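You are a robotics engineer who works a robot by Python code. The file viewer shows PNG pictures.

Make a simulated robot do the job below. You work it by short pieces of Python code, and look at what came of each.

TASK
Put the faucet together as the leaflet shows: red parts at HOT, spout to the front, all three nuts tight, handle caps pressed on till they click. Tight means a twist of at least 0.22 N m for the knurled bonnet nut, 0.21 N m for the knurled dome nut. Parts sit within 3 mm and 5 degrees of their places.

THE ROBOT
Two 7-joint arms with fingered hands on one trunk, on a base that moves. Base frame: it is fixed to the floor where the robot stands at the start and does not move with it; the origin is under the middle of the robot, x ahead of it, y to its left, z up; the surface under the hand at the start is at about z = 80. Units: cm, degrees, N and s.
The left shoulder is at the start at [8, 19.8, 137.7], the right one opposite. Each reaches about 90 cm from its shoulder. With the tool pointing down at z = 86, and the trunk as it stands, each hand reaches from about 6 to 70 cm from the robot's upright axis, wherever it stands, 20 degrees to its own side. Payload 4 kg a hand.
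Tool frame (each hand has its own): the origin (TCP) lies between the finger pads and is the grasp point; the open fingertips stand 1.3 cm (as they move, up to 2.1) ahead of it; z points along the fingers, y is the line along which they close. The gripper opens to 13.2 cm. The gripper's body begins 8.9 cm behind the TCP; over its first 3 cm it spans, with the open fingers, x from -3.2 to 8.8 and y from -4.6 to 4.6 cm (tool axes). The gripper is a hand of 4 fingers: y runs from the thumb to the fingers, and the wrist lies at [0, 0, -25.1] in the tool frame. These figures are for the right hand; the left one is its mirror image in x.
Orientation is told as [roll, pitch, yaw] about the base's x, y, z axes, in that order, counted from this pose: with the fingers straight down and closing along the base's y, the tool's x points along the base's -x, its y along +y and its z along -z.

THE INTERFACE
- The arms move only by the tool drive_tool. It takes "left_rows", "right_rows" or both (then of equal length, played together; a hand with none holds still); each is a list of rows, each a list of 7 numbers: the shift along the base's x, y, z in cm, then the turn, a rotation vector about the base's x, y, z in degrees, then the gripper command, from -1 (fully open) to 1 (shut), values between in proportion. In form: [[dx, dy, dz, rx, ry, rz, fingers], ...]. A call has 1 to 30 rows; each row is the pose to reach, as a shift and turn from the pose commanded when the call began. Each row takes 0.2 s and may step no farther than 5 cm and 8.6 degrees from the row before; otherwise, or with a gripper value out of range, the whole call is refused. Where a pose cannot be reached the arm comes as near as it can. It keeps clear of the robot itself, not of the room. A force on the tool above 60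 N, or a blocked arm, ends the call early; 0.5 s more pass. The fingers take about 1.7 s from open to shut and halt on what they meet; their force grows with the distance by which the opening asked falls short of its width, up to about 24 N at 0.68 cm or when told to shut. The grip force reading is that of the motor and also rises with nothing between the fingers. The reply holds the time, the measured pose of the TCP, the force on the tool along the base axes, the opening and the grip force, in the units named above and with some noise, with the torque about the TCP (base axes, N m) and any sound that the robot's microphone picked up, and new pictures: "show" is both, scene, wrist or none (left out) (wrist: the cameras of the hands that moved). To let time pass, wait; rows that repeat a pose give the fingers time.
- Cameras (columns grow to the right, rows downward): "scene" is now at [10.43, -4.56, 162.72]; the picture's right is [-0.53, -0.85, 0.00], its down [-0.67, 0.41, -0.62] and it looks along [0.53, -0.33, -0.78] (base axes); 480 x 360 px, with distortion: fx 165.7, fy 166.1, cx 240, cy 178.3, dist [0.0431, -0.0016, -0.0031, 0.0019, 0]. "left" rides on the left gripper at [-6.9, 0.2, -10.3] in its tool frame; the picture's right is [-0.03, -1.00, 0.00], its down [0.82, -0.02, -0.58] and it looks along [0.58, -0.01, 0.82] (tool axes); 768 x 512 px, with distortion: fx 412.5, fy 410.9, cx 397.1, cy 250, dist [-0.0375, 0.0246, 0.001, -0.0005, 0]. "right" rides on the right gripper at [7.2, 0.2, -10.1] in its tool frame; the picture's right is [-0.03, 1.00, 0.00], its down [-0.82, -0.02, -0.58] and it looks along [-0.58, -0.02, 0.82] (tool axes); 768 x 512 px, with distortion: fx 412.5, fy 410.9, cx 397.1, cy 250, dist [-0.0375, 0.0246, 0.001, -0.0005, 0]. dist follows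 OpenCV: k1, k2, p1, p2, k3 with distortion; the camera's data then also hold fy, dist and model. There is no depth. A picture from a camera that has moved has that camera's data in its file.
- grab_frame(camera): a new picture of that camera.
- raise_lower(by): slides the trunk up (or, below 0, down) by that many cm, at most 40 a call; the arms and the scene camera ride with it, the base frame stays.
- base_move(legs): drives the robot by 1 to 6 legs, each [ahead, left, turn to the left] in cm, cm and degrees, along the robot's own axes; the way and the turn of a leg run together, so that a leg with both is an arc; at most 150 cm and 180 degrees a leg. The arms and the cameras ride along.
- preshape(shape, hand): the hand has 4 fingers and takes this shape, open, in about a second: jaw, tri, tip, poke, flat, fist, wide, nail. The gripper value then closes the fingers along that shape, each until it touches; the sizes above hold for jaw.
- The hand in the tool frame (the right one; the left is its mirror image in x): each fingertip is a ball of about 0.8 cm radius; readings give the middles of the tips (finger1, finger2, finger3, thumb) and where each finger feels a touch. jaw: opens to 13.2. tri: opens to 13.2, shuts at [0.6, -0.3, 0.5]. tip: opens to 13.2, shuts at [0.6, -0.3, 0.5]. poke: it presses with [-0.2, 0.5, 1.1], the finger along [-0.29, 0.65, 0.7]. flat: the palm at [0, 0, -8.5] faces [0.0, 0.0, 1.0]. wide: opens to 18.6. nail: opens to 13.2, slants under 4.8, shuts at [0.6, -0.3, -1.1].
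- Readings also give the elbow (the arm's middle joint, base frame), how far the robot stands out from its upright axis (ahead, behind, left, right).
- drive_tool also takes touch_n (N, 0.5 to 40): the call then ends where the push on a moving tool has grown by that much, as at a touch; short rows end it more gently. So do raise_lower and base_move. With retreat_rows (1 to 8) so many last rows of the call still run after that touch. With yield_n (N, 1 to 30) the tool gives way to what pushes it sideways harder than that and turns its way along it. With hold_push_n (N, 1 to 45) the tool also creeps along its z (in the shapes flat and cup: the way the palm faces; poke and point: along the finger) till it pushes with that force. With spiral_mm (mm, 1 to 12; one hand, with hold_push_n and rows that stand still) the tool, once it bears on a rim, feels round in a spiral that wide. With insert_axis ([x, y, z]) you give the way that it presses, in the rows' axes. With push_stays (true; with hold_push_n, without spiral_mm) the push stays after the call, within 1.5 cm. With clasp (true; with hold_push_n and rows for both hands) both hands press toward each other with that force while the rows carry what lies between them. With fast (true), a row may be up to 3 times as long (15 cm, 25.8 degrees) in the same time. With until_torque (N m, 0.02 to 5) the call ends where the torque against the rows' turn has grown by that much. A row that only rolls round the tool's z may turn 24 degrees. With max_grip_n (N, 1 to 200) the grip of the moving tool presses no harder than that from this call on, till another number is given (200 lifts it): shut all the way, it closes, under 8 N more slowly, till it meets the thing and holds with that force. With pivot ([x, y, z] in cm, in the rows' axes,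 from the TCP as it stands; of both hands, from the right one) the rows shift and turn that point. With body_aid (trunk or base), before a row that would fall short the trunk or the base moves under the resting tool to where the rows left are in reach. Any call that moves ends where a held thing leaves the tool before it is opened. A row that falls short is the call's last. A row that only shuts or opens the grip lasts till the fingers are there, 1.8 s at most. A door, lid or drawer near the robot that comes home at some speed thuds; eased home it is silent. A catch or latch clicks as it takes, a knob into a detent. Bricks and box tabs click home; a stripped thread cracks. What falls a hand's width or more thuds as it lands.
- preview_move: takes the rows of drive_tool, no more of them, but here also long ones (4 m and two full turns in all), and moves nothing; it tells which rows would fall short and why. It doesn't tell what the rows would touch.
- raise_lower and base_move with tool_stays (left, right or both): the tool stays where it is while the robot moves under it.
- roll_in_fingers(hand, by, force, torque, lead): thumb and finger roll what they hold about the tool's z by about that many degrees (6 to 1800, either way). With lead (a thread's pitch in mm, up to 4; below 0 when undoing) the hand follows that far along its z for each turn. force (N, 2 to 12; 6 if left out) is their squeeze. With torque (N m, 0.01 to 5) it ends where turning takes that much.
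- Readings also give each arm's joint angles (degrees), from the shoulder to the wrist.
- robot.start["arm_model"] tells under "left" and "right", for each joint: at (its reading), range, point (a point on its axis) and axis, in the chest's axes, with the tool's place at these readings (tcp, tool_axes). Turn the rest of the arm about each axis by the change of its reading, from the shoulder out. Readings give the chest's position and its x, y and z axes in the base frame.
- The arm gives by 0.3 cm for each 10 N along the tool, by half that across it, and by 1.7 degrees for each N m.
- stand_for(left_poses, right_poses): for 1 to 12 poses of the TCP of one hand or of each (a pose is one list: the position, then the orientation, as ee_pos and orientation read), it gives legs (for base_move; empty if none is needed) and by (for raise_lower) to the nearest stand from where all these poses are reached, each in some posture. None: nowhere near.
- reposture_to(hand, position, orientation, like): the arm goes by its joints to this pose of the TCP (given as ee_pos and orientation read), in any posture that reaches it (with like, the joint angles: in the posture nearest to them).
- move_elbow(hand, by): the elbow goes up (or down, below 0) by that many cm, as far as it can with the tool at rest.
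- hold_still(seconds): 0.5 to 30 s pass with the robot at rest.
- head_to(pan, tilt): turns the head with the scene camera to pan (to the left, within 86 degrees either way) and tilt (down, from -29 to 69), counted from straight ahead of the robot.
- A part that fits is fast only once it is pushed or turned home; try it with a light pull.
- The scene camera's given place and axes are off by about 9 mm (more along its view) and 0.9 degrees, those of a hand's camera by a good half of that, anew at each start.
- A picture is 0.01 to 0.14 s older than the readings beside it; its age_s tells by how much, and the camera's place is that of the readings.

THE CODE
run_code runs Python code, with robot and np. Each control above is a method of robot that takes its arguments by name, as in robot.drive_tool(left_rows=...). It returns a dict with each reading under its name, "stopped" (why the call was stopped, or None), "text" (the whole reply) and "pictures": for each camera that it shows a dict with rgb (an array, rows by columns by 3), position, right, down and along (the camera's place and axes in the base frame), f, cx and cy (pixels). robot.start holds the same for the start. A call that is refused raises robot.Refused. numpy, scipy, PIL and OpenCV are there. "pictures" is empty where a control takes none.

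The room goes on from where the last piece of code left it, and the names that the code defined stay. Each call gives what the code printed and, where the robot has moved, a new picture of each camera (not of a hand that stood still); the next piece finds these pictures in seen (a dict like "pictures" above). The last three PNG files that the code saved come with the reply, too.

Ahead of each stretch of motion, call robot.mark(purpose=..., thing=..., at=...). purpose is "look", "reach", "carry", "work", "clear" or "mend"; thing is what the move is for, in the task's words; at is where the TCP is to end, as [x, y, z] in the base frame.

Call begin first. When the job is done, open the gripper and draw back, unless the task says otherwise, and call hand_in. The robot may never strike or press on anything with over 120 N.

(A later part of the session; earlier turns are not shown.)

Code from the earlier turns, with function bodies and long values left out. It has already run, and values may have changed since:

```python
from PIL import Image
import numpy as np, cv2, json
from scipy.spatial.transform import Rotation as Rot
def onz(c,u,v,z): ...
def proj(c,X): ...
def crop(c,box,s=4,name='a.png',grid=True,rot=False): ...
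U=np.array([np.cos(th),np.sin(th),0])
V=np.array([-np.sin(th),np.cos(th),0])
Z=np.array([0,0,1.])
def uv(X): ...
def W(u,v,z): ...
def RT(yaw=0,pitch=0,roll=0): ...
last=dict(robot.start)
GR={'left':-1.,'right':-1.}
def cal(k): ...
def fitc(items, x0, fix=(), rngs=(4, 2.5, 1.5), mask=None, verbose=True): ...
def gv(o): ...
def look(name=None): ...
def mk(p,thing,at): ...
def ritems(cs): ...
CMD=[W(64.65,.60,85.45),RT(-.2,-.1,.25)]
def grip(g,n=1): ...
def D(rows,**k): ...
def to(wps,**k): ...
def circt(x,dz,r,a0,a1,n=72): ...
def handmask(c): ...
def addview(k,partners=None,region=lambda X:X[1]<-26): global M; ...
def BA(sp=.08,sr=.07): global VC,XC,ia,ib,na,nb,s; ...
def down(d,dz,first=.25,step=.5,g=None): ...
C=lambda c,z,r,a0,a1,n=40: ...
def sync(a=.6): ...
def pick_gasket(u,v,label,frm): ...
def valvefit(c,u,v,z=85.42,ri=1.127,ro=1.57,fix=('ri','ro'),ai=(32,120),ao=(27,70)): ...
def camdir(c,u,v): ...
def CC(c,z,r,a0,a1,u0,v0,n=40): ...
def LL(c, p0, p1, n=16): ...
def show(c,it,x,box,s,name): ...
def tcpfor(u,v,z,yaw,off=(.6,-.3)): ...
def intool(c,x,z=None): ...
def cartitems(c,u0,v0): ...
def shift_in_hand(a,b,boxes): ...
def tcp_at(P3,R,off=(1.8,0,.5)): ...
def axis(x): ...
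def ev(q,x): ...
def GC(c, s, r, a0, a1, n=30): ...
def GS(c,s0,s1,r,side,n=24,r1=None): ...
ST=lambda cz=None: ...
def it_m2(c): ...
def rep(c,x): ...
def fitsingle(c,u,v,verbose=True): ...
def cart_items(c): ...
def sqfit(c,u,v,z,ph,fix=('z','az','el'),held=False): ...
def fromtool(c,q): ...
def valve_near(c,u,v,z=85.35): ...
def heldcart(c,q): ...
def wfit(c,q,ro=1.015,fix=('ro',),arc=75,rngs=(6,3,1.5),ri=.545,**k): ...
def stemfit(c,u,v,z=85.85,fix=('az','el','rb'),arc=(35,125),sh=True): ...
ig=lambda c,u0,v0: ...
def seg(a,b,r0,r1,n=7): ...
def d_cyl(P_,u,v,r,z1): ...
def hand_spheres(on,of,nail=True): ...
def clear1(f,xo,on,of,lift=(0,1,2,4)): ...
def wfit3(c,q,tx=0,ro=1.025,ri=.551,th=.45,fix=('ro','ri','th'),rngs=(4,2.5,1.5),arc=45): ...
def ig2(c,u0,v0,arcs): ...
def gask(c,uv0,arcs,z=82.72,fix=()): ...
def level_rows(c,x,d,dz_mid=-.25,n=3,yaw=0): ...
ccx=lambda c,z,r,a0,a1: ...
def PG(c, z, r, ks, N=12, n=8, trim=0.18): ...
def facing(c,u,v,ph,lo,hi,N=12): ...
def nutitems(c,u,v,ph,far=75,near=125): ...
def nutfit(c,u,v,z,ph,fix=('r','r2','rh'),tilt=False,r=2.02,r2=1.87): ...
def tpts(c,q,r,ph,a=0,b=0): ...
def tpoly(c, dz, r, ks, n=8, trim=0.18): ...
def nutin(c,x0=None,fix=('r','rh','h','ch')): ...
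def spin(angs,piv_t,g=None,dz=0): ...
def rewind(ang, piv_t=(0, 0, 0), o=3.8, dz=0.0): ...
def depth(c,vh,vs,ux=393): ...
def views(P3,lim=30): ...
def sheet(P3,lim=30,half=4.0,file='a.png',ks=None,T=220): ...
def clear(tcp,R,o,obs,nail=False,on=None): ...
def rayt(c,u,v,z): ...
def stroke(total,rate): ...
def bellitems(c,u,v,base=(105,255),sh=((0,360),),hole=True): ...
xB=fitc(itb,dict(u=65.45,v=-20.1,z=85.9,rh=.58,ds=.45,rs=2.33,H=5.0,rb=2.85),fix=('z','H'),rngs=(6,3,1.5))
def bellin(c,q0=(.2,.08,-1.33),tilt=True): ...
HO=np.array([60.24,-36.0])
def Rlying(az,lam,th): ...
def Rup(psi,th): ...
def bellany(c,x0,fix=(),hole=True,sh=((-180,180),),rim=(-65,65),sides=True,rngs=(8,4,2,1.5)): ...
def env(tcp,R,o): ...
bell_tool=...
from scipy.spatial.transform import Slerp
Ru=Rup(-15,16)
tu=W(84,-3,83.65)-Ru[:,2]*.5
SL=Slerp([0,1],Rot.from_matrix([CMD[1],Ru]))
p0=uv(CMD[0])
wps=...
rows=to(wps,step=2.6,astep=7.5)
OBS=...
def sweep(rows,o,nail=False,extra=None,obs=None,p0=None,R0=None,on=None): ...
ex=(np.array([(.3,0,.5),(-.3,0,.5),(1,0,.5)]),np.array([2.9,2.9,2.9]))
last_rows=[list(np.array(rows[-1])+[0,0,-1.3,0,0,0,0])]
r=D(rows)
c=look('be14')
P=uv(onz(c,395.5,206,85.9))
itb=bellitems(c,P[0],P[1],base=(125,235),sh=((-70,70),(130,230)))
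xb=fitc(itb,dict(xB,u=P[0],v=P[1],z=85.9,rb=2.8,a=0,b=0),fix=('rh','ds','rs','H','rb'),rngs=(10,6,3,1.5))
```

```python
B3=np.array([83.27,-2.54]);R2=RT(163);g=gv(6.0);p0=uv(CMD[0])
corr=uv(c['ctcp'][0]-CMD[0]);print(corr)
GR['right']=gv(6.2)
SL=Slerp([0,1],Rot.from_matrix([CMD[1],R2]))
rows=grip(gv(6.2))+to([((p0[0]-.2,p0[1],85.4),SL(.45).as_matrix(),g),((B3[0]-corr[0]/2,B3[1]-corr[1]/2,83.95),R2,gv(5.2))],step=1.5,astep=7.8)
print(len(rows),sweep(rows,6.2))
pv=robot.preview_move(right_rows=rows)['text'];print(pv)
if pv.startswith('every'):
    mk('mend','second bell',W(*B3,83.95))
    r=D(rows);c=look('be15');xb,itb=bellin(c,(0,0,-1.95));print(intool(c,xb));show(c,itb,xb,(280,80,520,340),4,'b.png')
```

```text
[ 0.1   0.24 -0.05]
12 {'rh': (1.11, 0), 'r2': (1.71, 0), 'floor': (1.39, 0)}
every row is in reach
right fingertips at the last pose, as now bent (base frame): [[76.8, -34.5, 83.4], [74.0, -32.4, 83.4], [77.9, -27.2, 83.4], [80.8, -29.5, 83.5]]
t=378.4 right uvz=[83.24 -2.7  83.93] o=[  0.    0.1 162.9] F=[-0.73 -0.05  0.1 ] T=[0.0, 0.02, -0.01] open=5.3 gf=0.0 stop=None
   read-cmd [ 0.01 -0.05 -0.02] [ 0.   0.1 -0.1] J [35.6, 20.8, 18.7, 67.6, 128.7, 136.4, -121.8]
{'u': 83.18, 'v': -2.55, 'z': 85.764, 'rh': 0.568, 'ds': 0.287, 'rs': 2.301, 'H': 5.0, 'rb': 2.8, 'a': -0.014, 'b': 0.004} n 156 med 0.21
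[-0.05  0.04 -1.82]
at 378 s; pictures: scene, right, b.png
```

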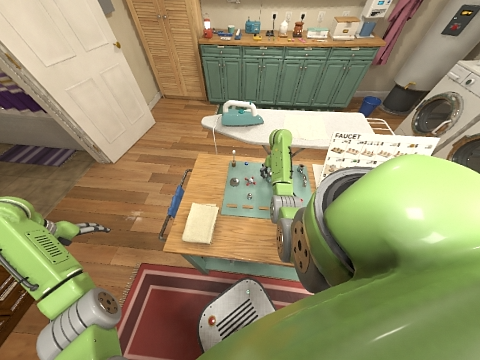

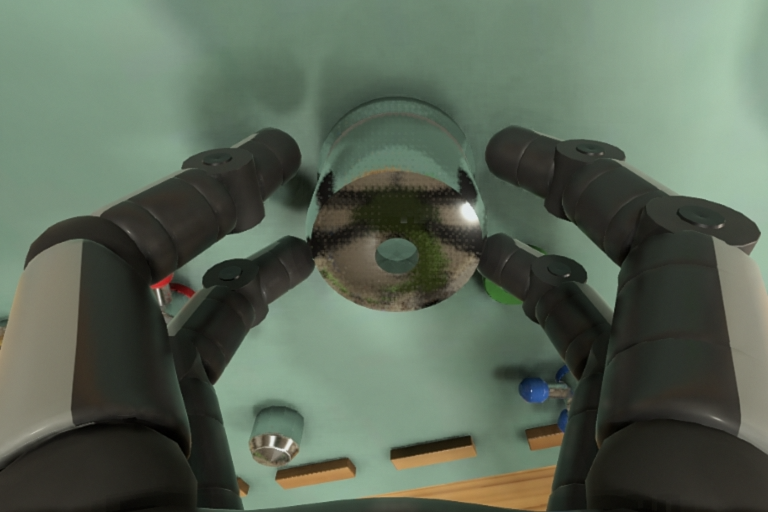

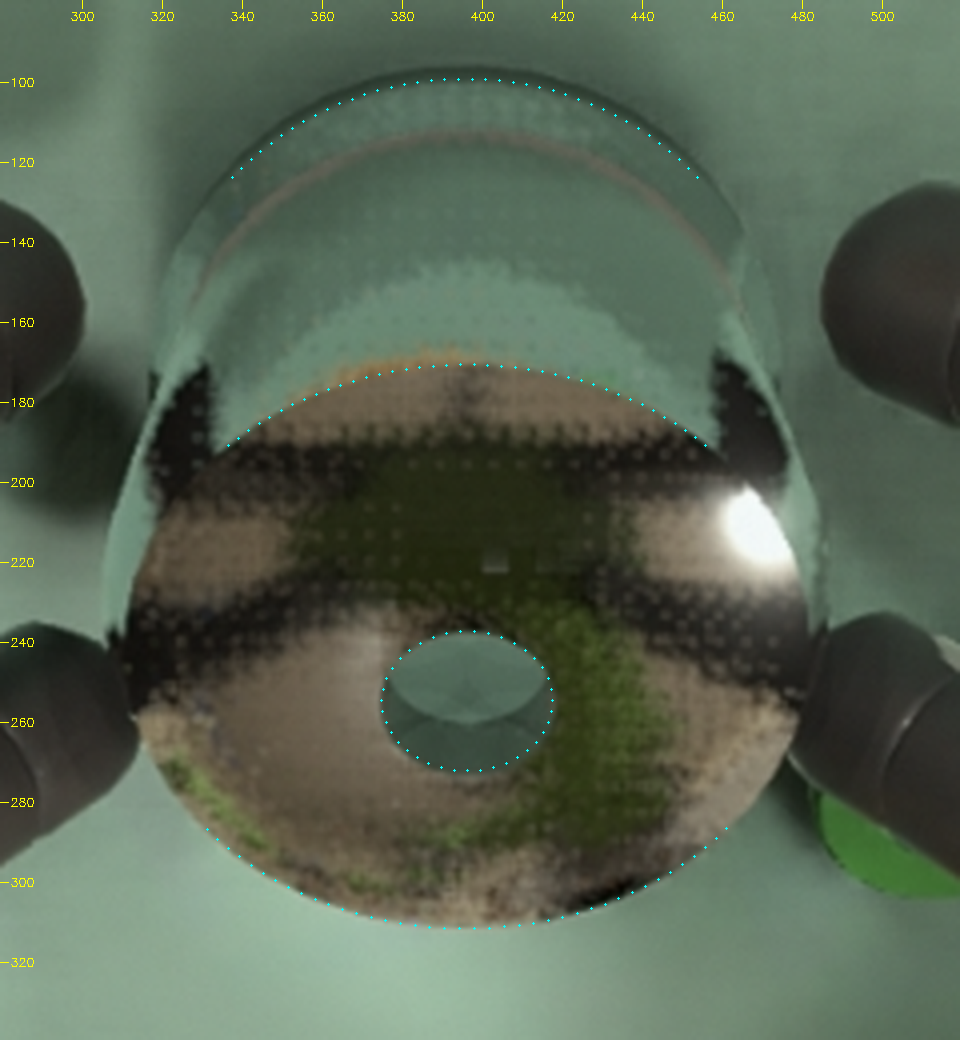

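```python
r=D(grip(gv(2.8),2),max_grip_n=18);print(r['right_fingertips'])
c=look('be16');xb,itb=bellin(c,(0,0,-1.85));print(intool(c,xb))
p0=uv(CMD[0])
rows=to([((p0[0],p0[1],p0[2]+1.4),None),((77.5,-12,86.3),RT(152))],step=2.2)
print(len(rows),sweep(rows,3.5,extra=(np.array([(x,y,3.0) for x,y in ((2.7,0),(-2.7,0),(0,2.7),(0,-2.7),(1.9,1.9),(1.9,-1.9),(-1.9,1.9),(-1.9,-1.9))]),np.full(8,.2))))
mk('carry','second bell',W(*HO,85.9))
r=D(rows);print(r['right_fingertips'])
c=look('be17');xb,itb=bellin(c,(0,0,-1.85));print(intool(c,xb));show(c,itb,xb,(280,80,520,340),4,'b.png')
```

```text
t=380.0 right uvz=[83.27 -2.68 84.02] o=[  0.    0.2 162.9] F=[ 0.22 -0.03 -0.7 ] T=[0.0, 0.02, 0.03] open=3.59 gf=12.7 stop=None
   read-cmd [ 0.05 -0.02  0.07] [ 0.   0.2 -0.1] J [35.5, 20.8, 18.7, 67.7, 128.8, 136.2, -121.6]
    right_touch: [[1.58, 2.08, 0.49], [-1.63, 2.09, 0.47], [-1.56, -1.98, 0.42], [1.56, -1.94, 0.47]]
[[1.84, 2.46, 0.5], [-1.78, 2.54, 0.48], [-1.8, -2.46, 0.35], [1.9, -2.46, 0.46]]
{'u': 83.256, 'v': -2.512, 'z': 85.881, 'rh': 0.568, 'ds': 0.287, 'rs': 2.301, 'H': 5.0, 'rb': 2.8, 'a': 0.001, 'b': -0.0} n 160 med 0.03
[ 0.   -0.01 -2.  ]
8 {'r2': (1.22, 2), 'floor': (0.81, 0)}
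t=382.0 right uvz=[ 77.54 -12.07  86.49] o=[  0.1   0.3 151.9] F=[ 0.05  0.76 -1.7 ] T=[-0.01, 0.0, -0.02] open=3.59 gf=17.7 stop=None
   read-cmd [ 0.04 -0.07  0.19] [ 0.1  0.3 -0.1] J [47.4, 6.1, 32.6, 75.5, 117.4, 150.9, -133.8]
    right_touch: [[1.65, 2.13, 0.38], [-1.57, 1.99, 0.35], [-1.68, -1.99, 0.42], [1.64, -2.02, 0.48]]
[[1.78, 2.49, 0.41], [-1.83, 2.46, 0.35], [-1.81, -2.34, 0.38], [1.9, -2.46, 0.46]]
{'u': 77.749, 'v': -11.943, 'z': 88.507, 'rh': 0.568, 'ds': 0.287, 'rs': 2.301, 'H': 5.0, 'rb': 2.8, 'a': -0.001, 'b': -0.003} n 137 med 0.24
[ 0.03 -0.03 -2.04]
at 382 s; pictures: scene, right, b.png
```

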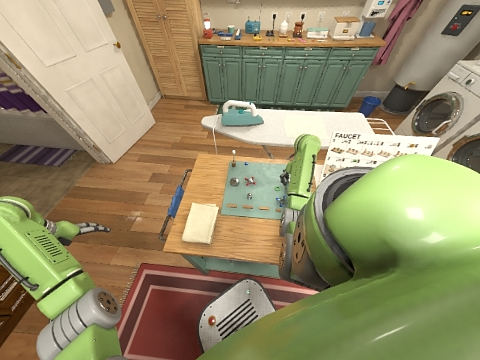

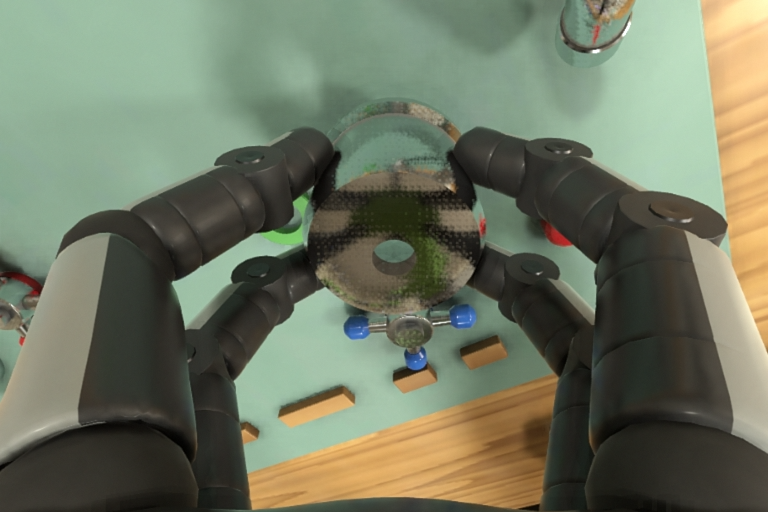

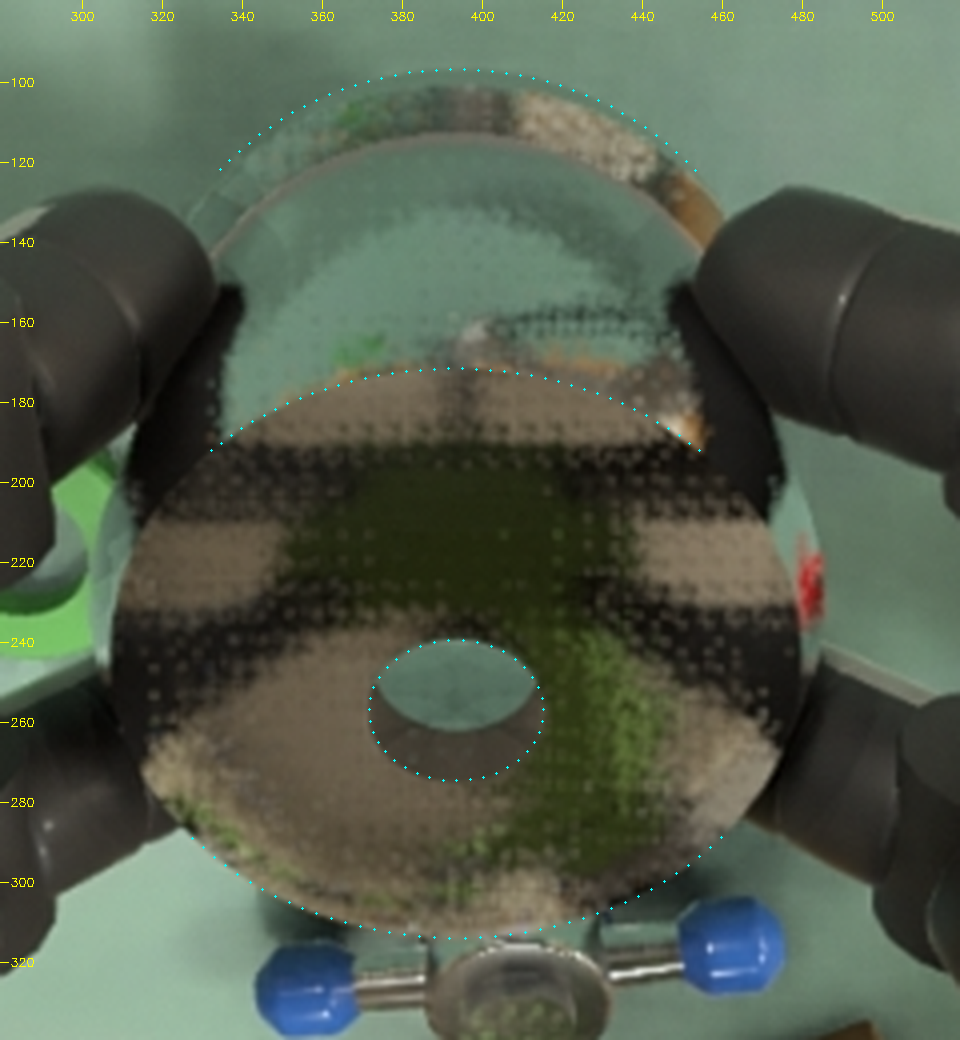

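```python
R1=RT(135);HO=np.array([60.24,-36.0]);pe=tcp_at((*HO,93.9),R1,(.03,-.03,0))
rows=to([((71.5,-22,89),RT(144)),((64.6,-31.2,93.9),RT(137)),((pe[0]+.5,pe[1]+.6,94.1),R1)],step=2.8,ease=False)
e=np.r_[W(*pe)-CMD[0],rows[-1][3:]]
for dz in (.3,1.3,2.3,3.0,3.35): rows.append([float(x) for x in e-[0,0,dz,0,0,0,0]])
rows=[[x/2 for x in rows[0][:6]]+[rows[0][6]]]+rows
ring=(np.array([(2.8*np.cos(t),2.8*np.sin(t),3.0) for t in np.linspace(0,2*np.pi,24)]),np.full(24,.05))
print(len(rows),sweep(rows,3.5,extra=ring))
pv=robot.preview_move(right_rows=rows)['text'];print(pv)
if pv.startswith('every'):
    r=D(rows);print(r['right_fingertips']);c=look('be18')
    xb,itb=bellin(c,(0,0,-2.0));print(intool(c,xb),'bottom',intool(c,dict(u=xb['u']+xb['a']*5,v=xb['v']+xb['b']*5,z=xb['z']-5)))
    g=gask(c,HO,[(100,260)]);print(intool(c,g),intool(c,g,89));show(c,itb,xb,(280,30,520,340),4,'b.png')
```

```text
17 {'hot': (0.87, 16), 'hots': (0.8, 10), 'noz': (1.41, 2)}
every row is in reach
right fingertips at the last pose, as now bent (base frame): [[42.9, -57.1, 90.2], [41.4, -53.8, 90.2], [45.8, -51.7, 90.2], [47.5, -55.0, 90.1]]
t=386.0 right uvz=[ 60.2  -36.13  90.6 ] o=[  0.1   0.  135. ] F=[ 0.61 -0.21 -1.3 ] T=[-0.02, 0.0, -0.04] open=3.58 gf=17.8 stop=None
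   read-cmd [-0.   -0.13  0.05] [0.1 0.  0. ] J [87.4, -11.4, 62.1, 65.2, 113.1, 155.9, -161.2]
    right_touch: [[1.59, 2.08, 0.37], [-1.64, 2.0, 0.45], [-1.6, -2.03, 0.42], [1.69, -1.97, 0.52]]
[[1.78, 2.49, 0.41], [-1.81, 2.41, 0.58], [-1.81, -2.34, 0.38], [1.9, -2.46, 0.46]]
{'u': 60.379, 'v': -36.028, 'z': 92.639, 'rh': 0.568, 'ds': 0.287, 'rs': 2.301, 'H': 5.0, 'rb': 2.8, 'a': 0.0, 'b': -0.005} n 160 med 0.23
[ 0.03 -0.04 -2.03] bottom [ 0.05 -0.02  2.97]
{'u': 60.359, 'v': -36.029, 'z': 82.831} n 40 med 0.03
[ 0.01 -0.03  7.78] [ 0.02 -0.02  1.61]
at 386 s; pictures: scene, right, b.png
```

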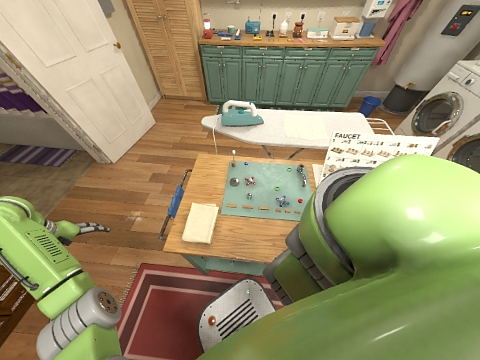

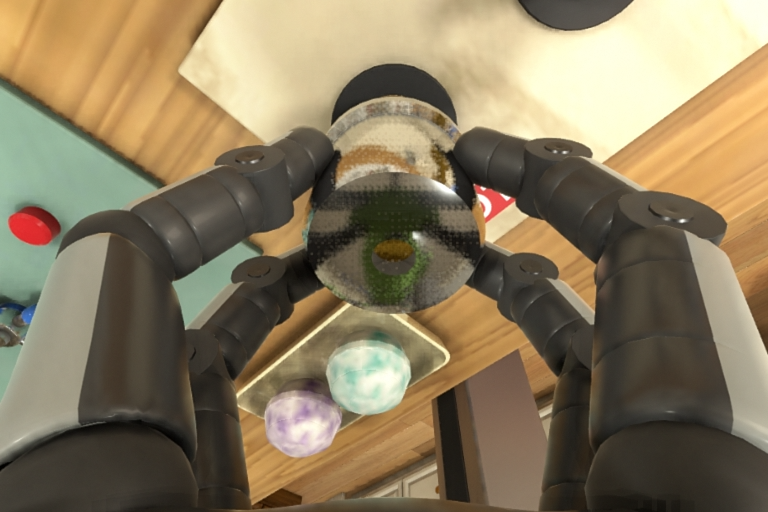

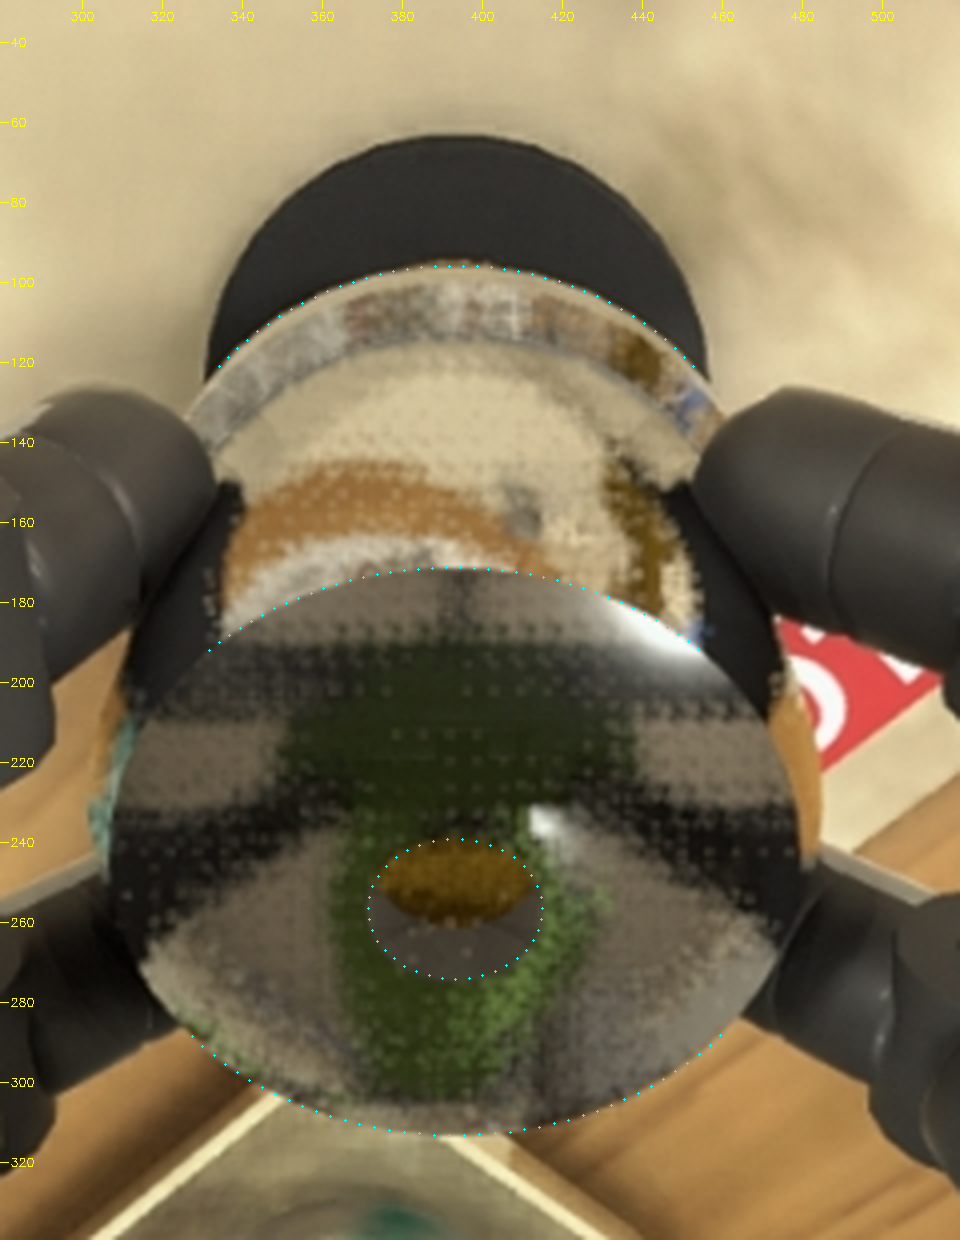

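```python
d=uv(c['ctcp'][1]@np.array([-.02,-.03,0]))
r=D(down(d[:2],5.4,first=.3,step=.45),touch_n=3)
c=look('be19');xb,itb=bellin(c,(0,0,-2.0));print(intool(c,xb));crop(c,(280,60,520,350),4,'b.png')
```

```text
t=389.1 right uvz=[ 60.29 -36.15  85.76] o=[  0.1   0.  135. ] F=[-0.27 -0.42 -0.5 ] T=[0.0, -0.01, 0.0] open=3.58 gf=17.6 stop=stopped in row 13 (right hand): the force on the tool changed by as much as was asked; the commanded pose now lies on the row's line, as far along as the tool got
   read-cmd [0. 0. 0.] [0. 0. 0.] J [87.3, -10.4, 53.7, 66.6, 125.0, 141.5, -149.4]
    right_touch: [[1.57, 2.07, 0.33], [-1.6, 2.01, 0.44], [-1.63, -1.99, 0.36], [1.7, -1.95, 0.5]]
    stopped in row 13 (right hand): the force on the tool changed by as much as was asked; the commanded pose now lies on the row's line, as far along as the tool got
{'u': 60.412, 'v': -35.962, 'z': 87.909, 'rh': 0.568, 'ds': 0.287, 'rs': 2.301, 'H': 5.0, 'rb': 2.8, 'a': 0.003, 'b': -0.0} n 136 med 0.04
[ 0.02 -0.02 -2.02]
at 389 s; pictures: scene, right, b.png
```

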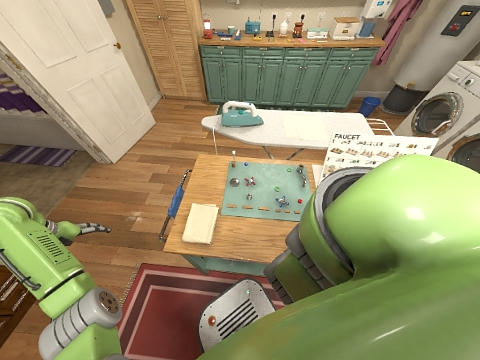

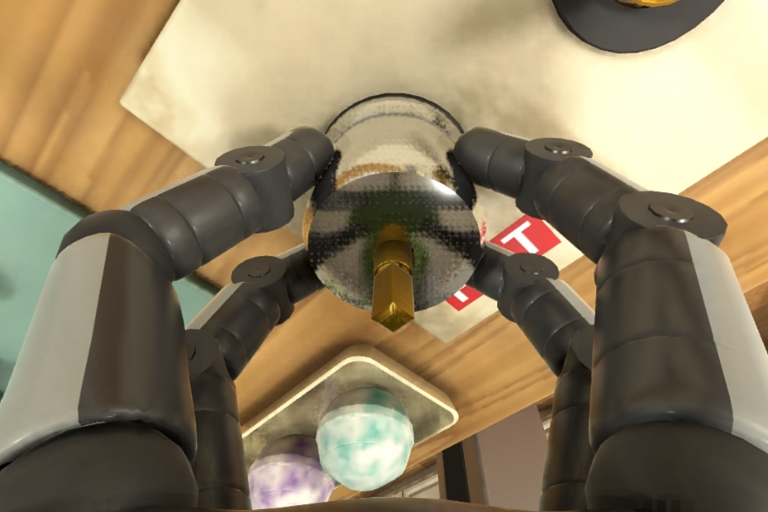

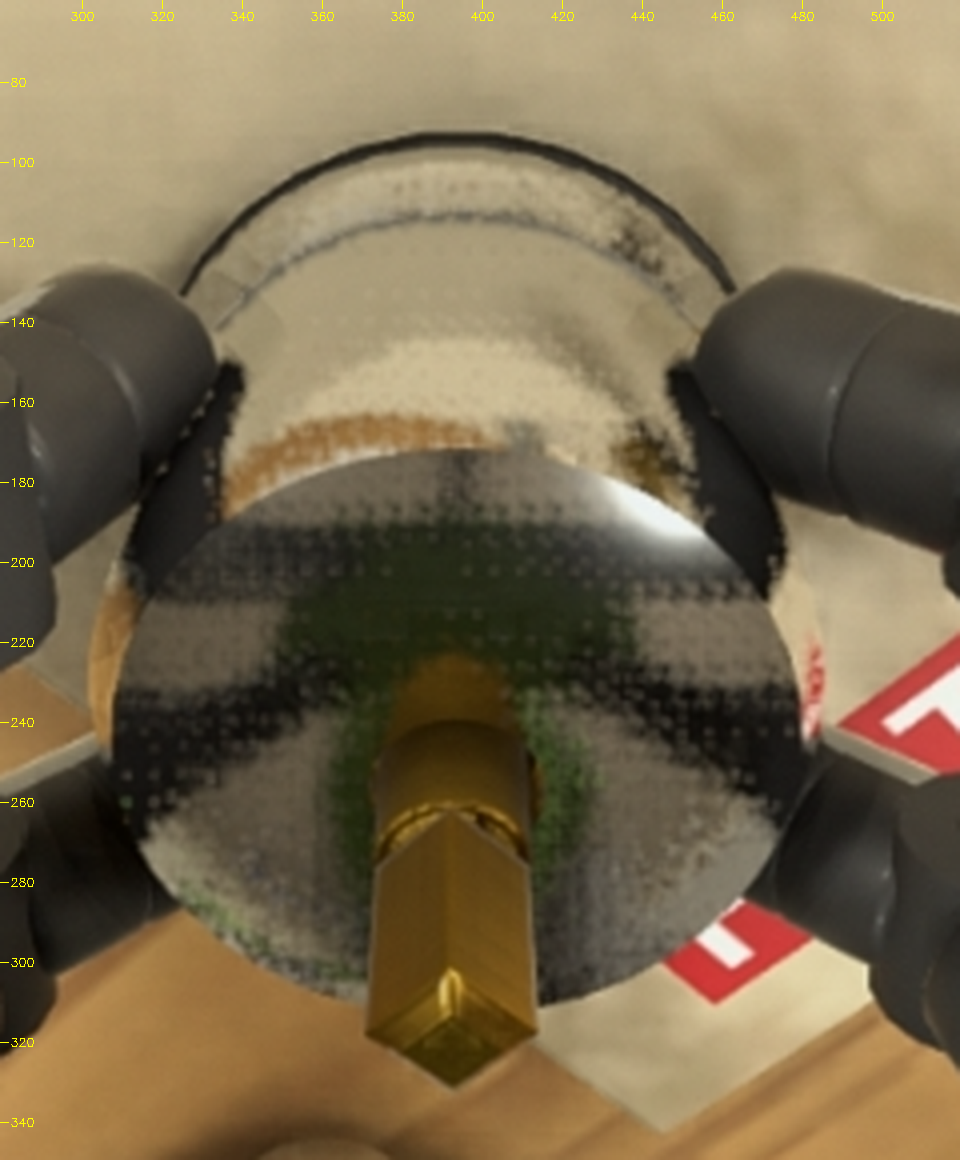

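```python
sheet((79.17,17.1,81.7),45,4.0,'a.png',T=220);crop(cal('be6'),(555,0,735,135),6,'b.png');crop(cal('nb4'),(90,0,330,150),5,'c.png')
```

```text
at 389 s; pictures: a.png, b.png, c.png
```

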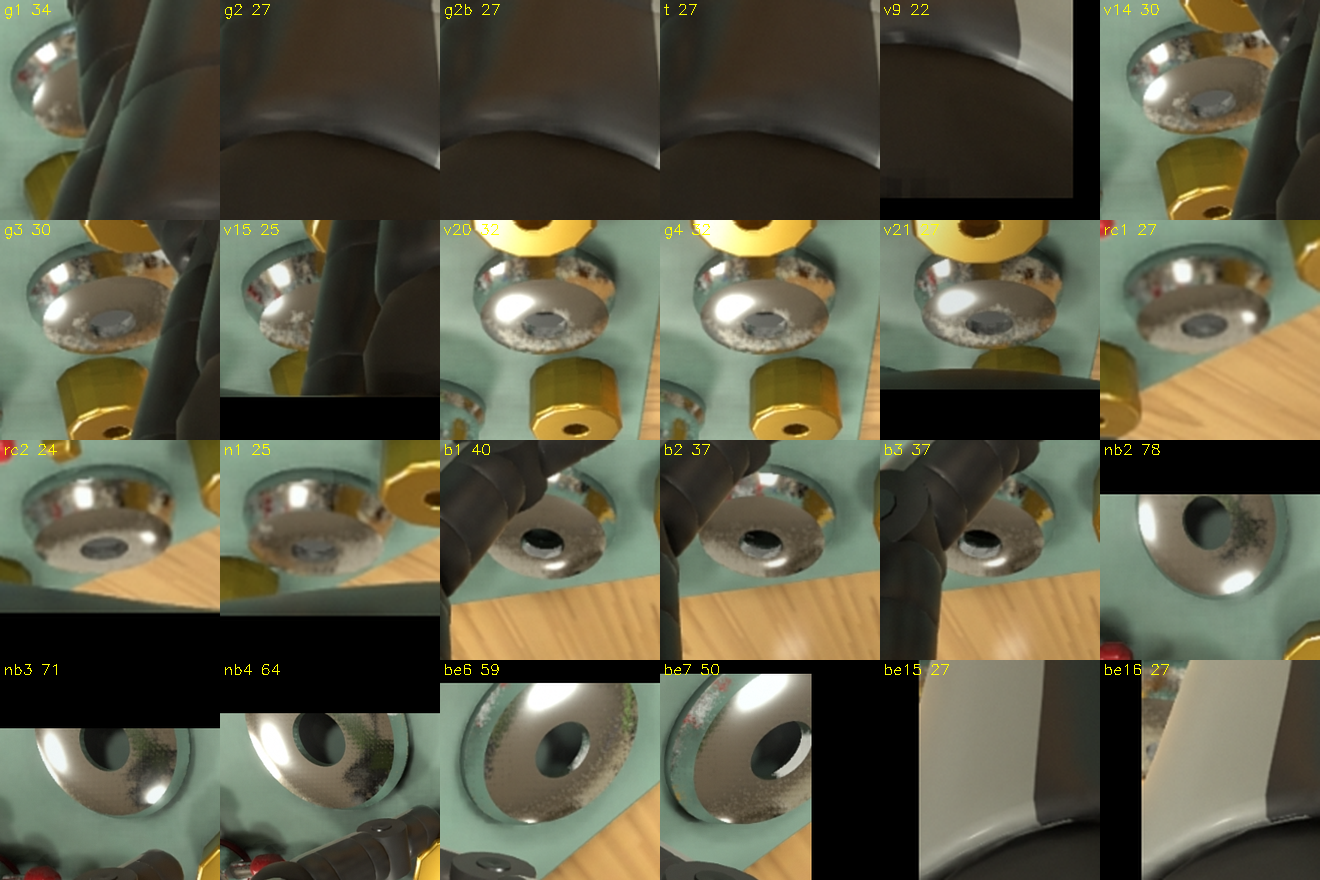

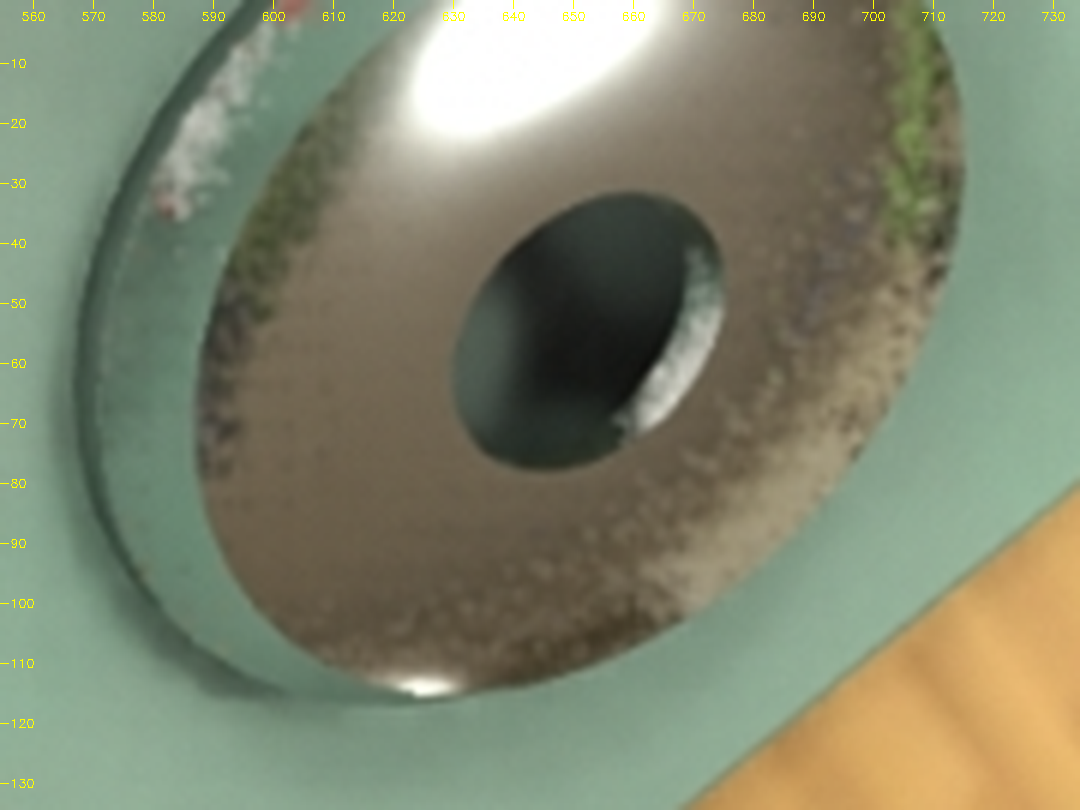

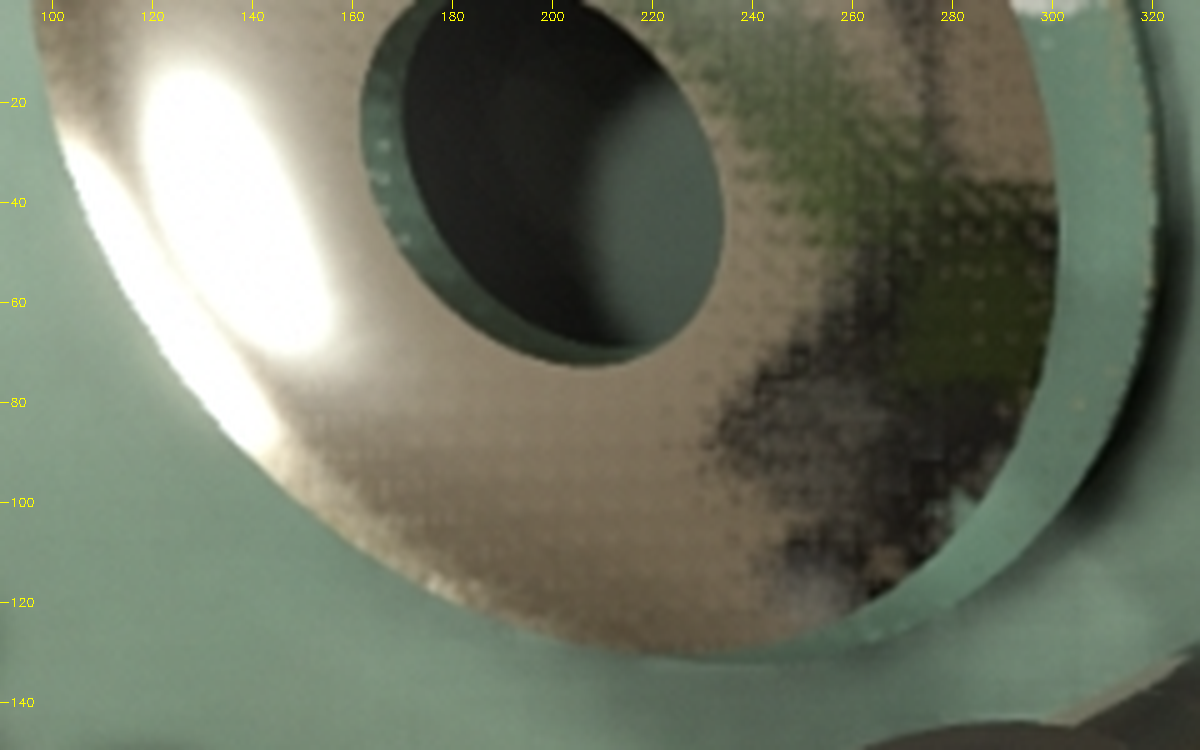

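```python
FLp=(79.2,17.1);xs=[]
x0=dict(u=79.2,v=17.1,z=82.4,rh=.87,ds=.25,rs=2.45,H=1.52,rb=2.75)
for n,base,sh in (('be6',(130,225),((0,130),(150,330))),('g4',(120,240),((0,360),)),('rc2',(110,250),((0,360),)),('nb4',(150,215),((60,260),))):
    cc=cal(n);it=bellitems(cc,*FLp,base=base,sh=sh)
    x=fitc(it,x0,fix=('z',),rngs=(8,4,2,1.5));xs.append((n,cc,it,x))
for (n,cc,it,x),f in zip(xs[:3],('a.png','b.png','c.png')):
    q=np.ravel(proj(cc,W(79.2,17.1,81.7)[None])).astype(int);h=int(4*412/np.linalg.norm(cc['position']-W(79.2,17.1,81.7))*1.2)
    show(cc,it,x,(q[0]-h,q[1]-int(h*.8),q[0]+h,q[1]+int(h*.8)),int(450/h),f)
```

```text
{'u': 79.097, 'v': 17.185, 'z': 82.4, 'rh': 0.857, 'ds': 0.26, 'rs': 2.454, 'H': 1.604, 'rb': 2.816} n 127 med 0.01
{'u': 79.42, 'v': 17.049, 'z': 82.4, 'rh': 0.934, 'ds': 0.406, 'rs': 2.343, 'H': 1.102, 'rb': 2.9} n 107 med 0.24
{'u': 79.244, 'v': 17.161, 'z': 82.4, 'rh': 0.838, 'ds': 0.27, 'rs': 2.449, 'H': 1.618, 'rb': 2.795} n 119 med 0.02
{'u': 78.944, 'v': 17.048, 'z': 82.4, 'rh': 0.859, 'ds': 0.259, 'rs': 2.451, 'H': 1.368, 'rb': 2.771} n 70 med 0.06
at 389 s; pictures: a.png, b.png, c.png
```

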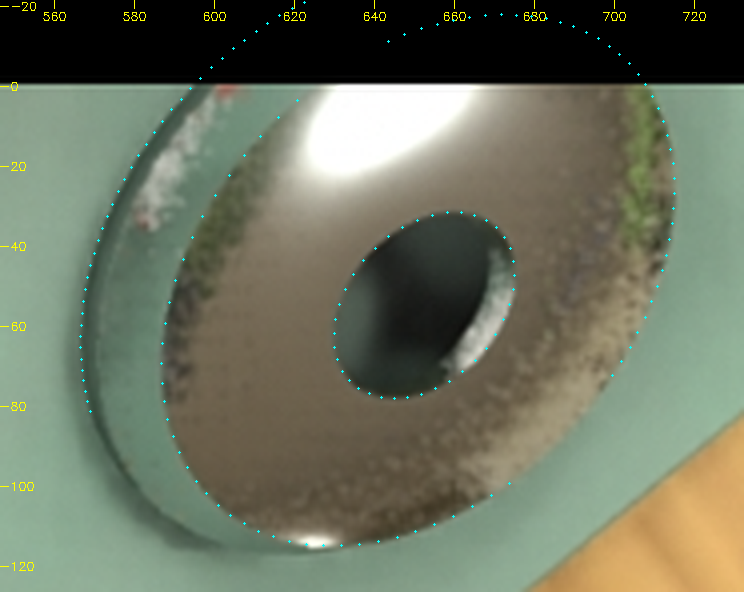

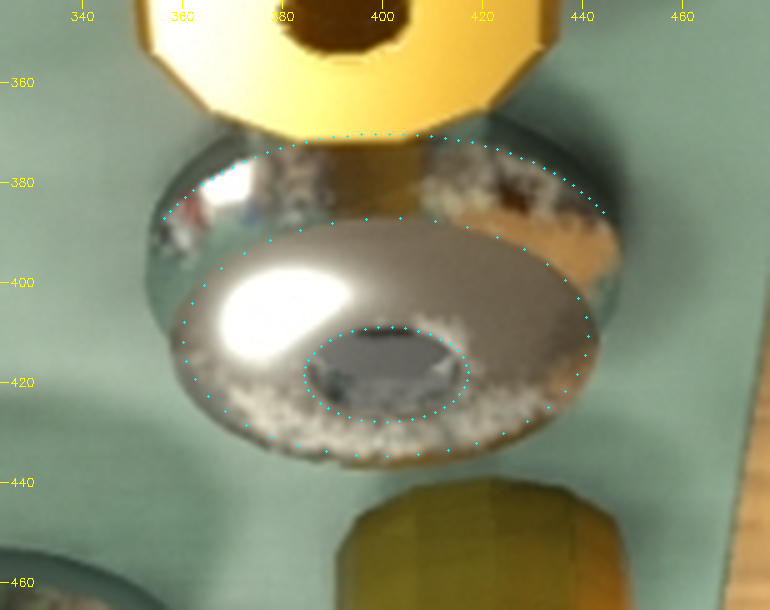

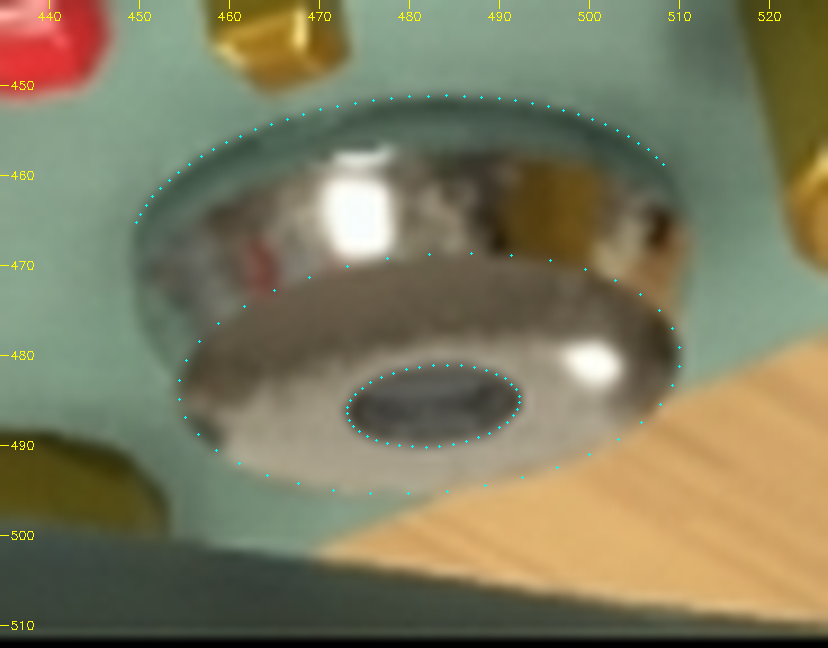

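```python
xF=dict(u=79.17,v=17.13,z=82.45,rh=.857,ds=.26,rs=2.452,H=1.57,rb=2.78)
p0=uv(CMD[0]);R2=RT(85);g=gv(5.7);FLp=np.array([79.15,17.13])
GR['right']=gv(5.4)
wps=[((p0[0],p0[1],90.3),None,g),((p0[0]+1.2,p0[1]+2,92.6),RT(133),g),((70,-18,92),RT(118),g),((78,11,88.8),RT(89),g),((*FLp,86.0),R2,g)]
rows=grip(gv(5.4))+to(wps,step=4.0);GR['right']=1
OBS.update(hot=(60.3,-36,2.55,87.8),cold=(59.92,-56.43,2.55,87.8),colds=(59.92,-56.43,.5,90.2))
pv=robot.preview_move(right_rows=rows)['text'];print(len(rows),pv,sweep(rows,5.6))
if pv.startswith('every'):
    mk('reach','spout flange',W(*FLp,82.3))
    r=D(rows,max_grip_n=10);c=look('fl1')
    itf=bellitems(c,*FLp);xf=fitc(itf,dict(xF),fix=('rh','ds','rs','H','rb'),rngs=(8,4,1.5));print(intool(c,xf));show(c,itf,xf,(300,70,500,250),5,'b.png')
```

```text
19 every row is in reach
right fingertips at the last pose, as now bent (base frame): [[77.2, -11.2, 85.7], [78.8, -8.0, 85.6], [83.2, -10.0, 85.7], [81.6, -13.3, 85.6]] {'hot': (0.51, 0), 'hots': (1.03, 3), 'floor': (1.98, 0)}
t=394.3 right uvz=[79.04 17.36 85.98] o=[-0.1  0.2 85.3] F=[-0.51  0.24  0.2 ] T=[0.02, 0.02, -0.03] open=5.71 gf=0.0 stop=None
   read-cmd [-0.11  0.23 -0.02] [-0.1  0.2  0.3] J [12.1, 27.4, 9.0, 74.1, 124.0, 142.5, -25.3]
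{'u': 79.284, 'v': 17.256, 'z': 82.52, 'rh': 0.857, 'ds': 0.26, 'rs': 2.452, 'H': 1.57, 'rb': 2.78} n 112 med 0.21
[ 0.09 -0.12  3.64]
at 394 s; pictures: scene, right, b.png
```

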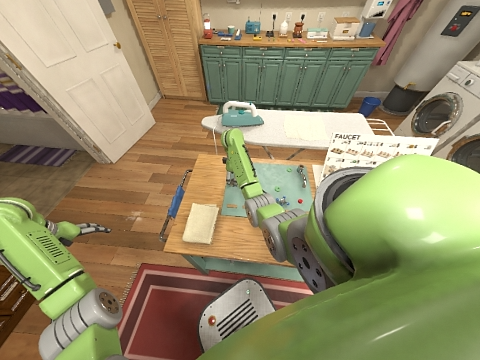

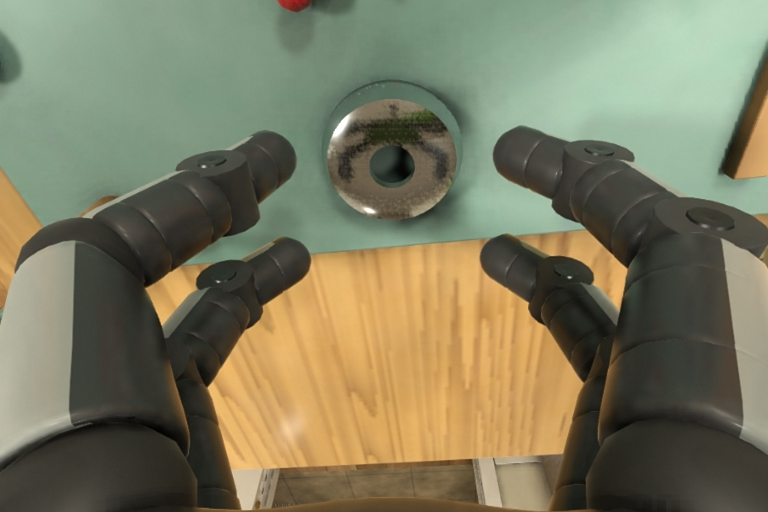

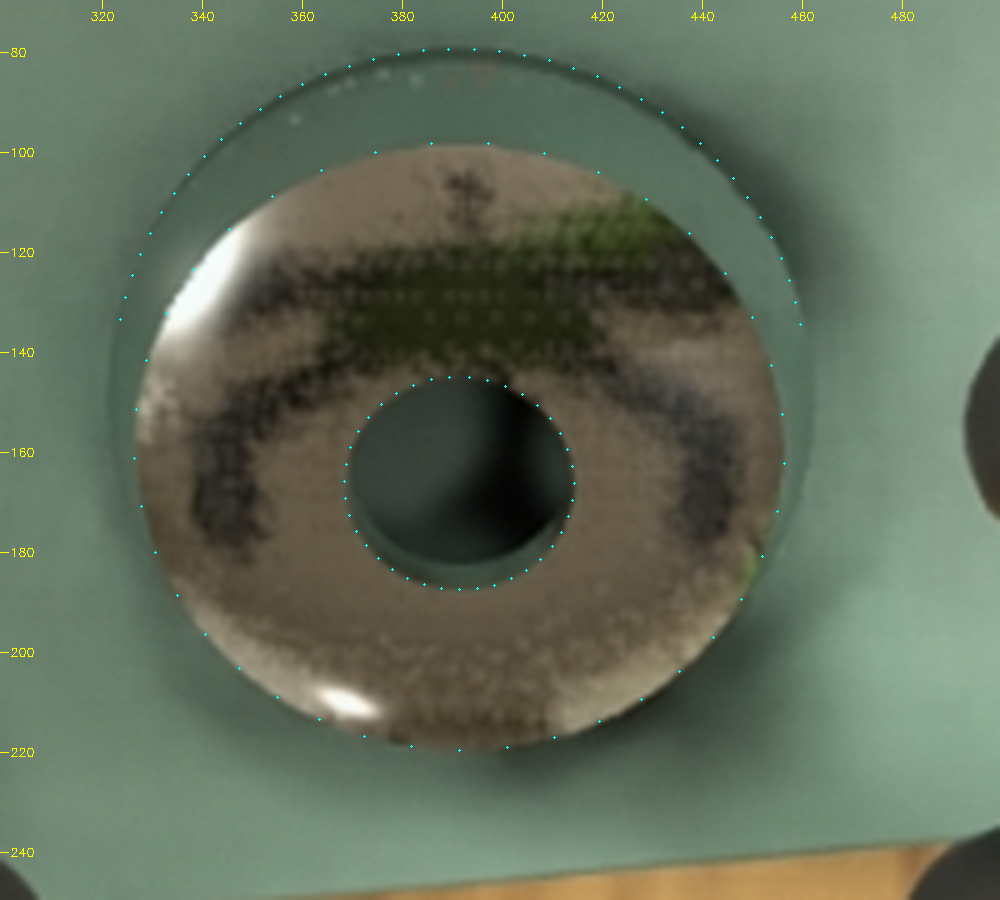

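```python
d=uv(c['ctcp'][1]@np.array([.06,-.1,0]))
r=D(down(d[:2],4.2,first=.4,step=.5,g=gv(5.3)),touch_n=2)
r=D(grip(gv(3.2),2),max_grip_n=12);print(r['right_fingertips'])
c=look('fl2')
def flin(c,q0,tilt=True,base=(140,220)):
    P=fromtool(c,q0);it=bellitems(c,P[0],P[1],base=base,sh=((-50,50),(140,220)))
    x0=dict(xF,u=P[0],v=P[1],z=P[2])
    if tilt: x0.update(a=0,b=0)
    return fitc(it,x0,fix=('rh','ds','rs','H','rb'),rngs=(6,3,1.5)),it
xf,itf=flin(c,(0,0,-.2));print(intool(c,xf));show(c,itf,xf,(280,100,520,320),4,'b.png')
```

```text
t=396.8 right uvz=[79.26 17.24 82.28] o=[ 0.   0.2 84.9] F=[ 0.01 -0.32  0.9 ] T=[0.05, 0.07, -0.01] open=5.29 gf=0.1 stop=stopped in row 9 (right hand): the force on the tool changed by as much as was asked; the commanded pose now lies on the row's line, as far along as the tool got
   read-cmd [0. 0. 0.] [0. 0. 0.] J [12.1, 28.8, 4.0, 71.4, 132.1, 131.3, -17.0]
    right_touch: [[1.79, 3.5, 1.56], [-2.0, 3.46, 1.52], -, -]
    stopped in row 9 (right hand): the force on the tool changed by as much as was asked; the commanded pose now lies on the row's line, as far along as the tool got
t=397.7 right uvz=[79.19 17.03 82.14] o=[ 0.   0.3 84.9] F=[0.45 1.12 0.6 ] T=[-0.02, 0.02, -0.04] open=3.93 gf=11.5 stop=None
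   read-cmd [-0.06 -0.2  -0.14] [0.  0.1 0. ] J [12.1, 28.6, 4.1, 71.6, 132.0, 131.3, -17.0]
    right_touch: [[1.56, 2.13, 0.39], [-1.52, 2.04, 0.39], [-1.62, -2.16, 0.41], [1.46, -2.15, 0.44]]
[[1.79, 2.57, 0.36], [-1.81, 2.49, 0.34], [-1.83, -2.5, 0.42], [1.83, -2.62, 0.4]]
{'u': 79.338, 'v': 17.237, 'z': 82.311, 'rh': 0.857, 'ds': 0.26, 'rs': 2.452, 'H': 1.57, 'rb': 2.78, 'a': 0.002, 'b': 0.036} n 153 med 0.28
[-0.04 -0.04 -0.06]
at 398 s; pictures: scene, right, b.png
```

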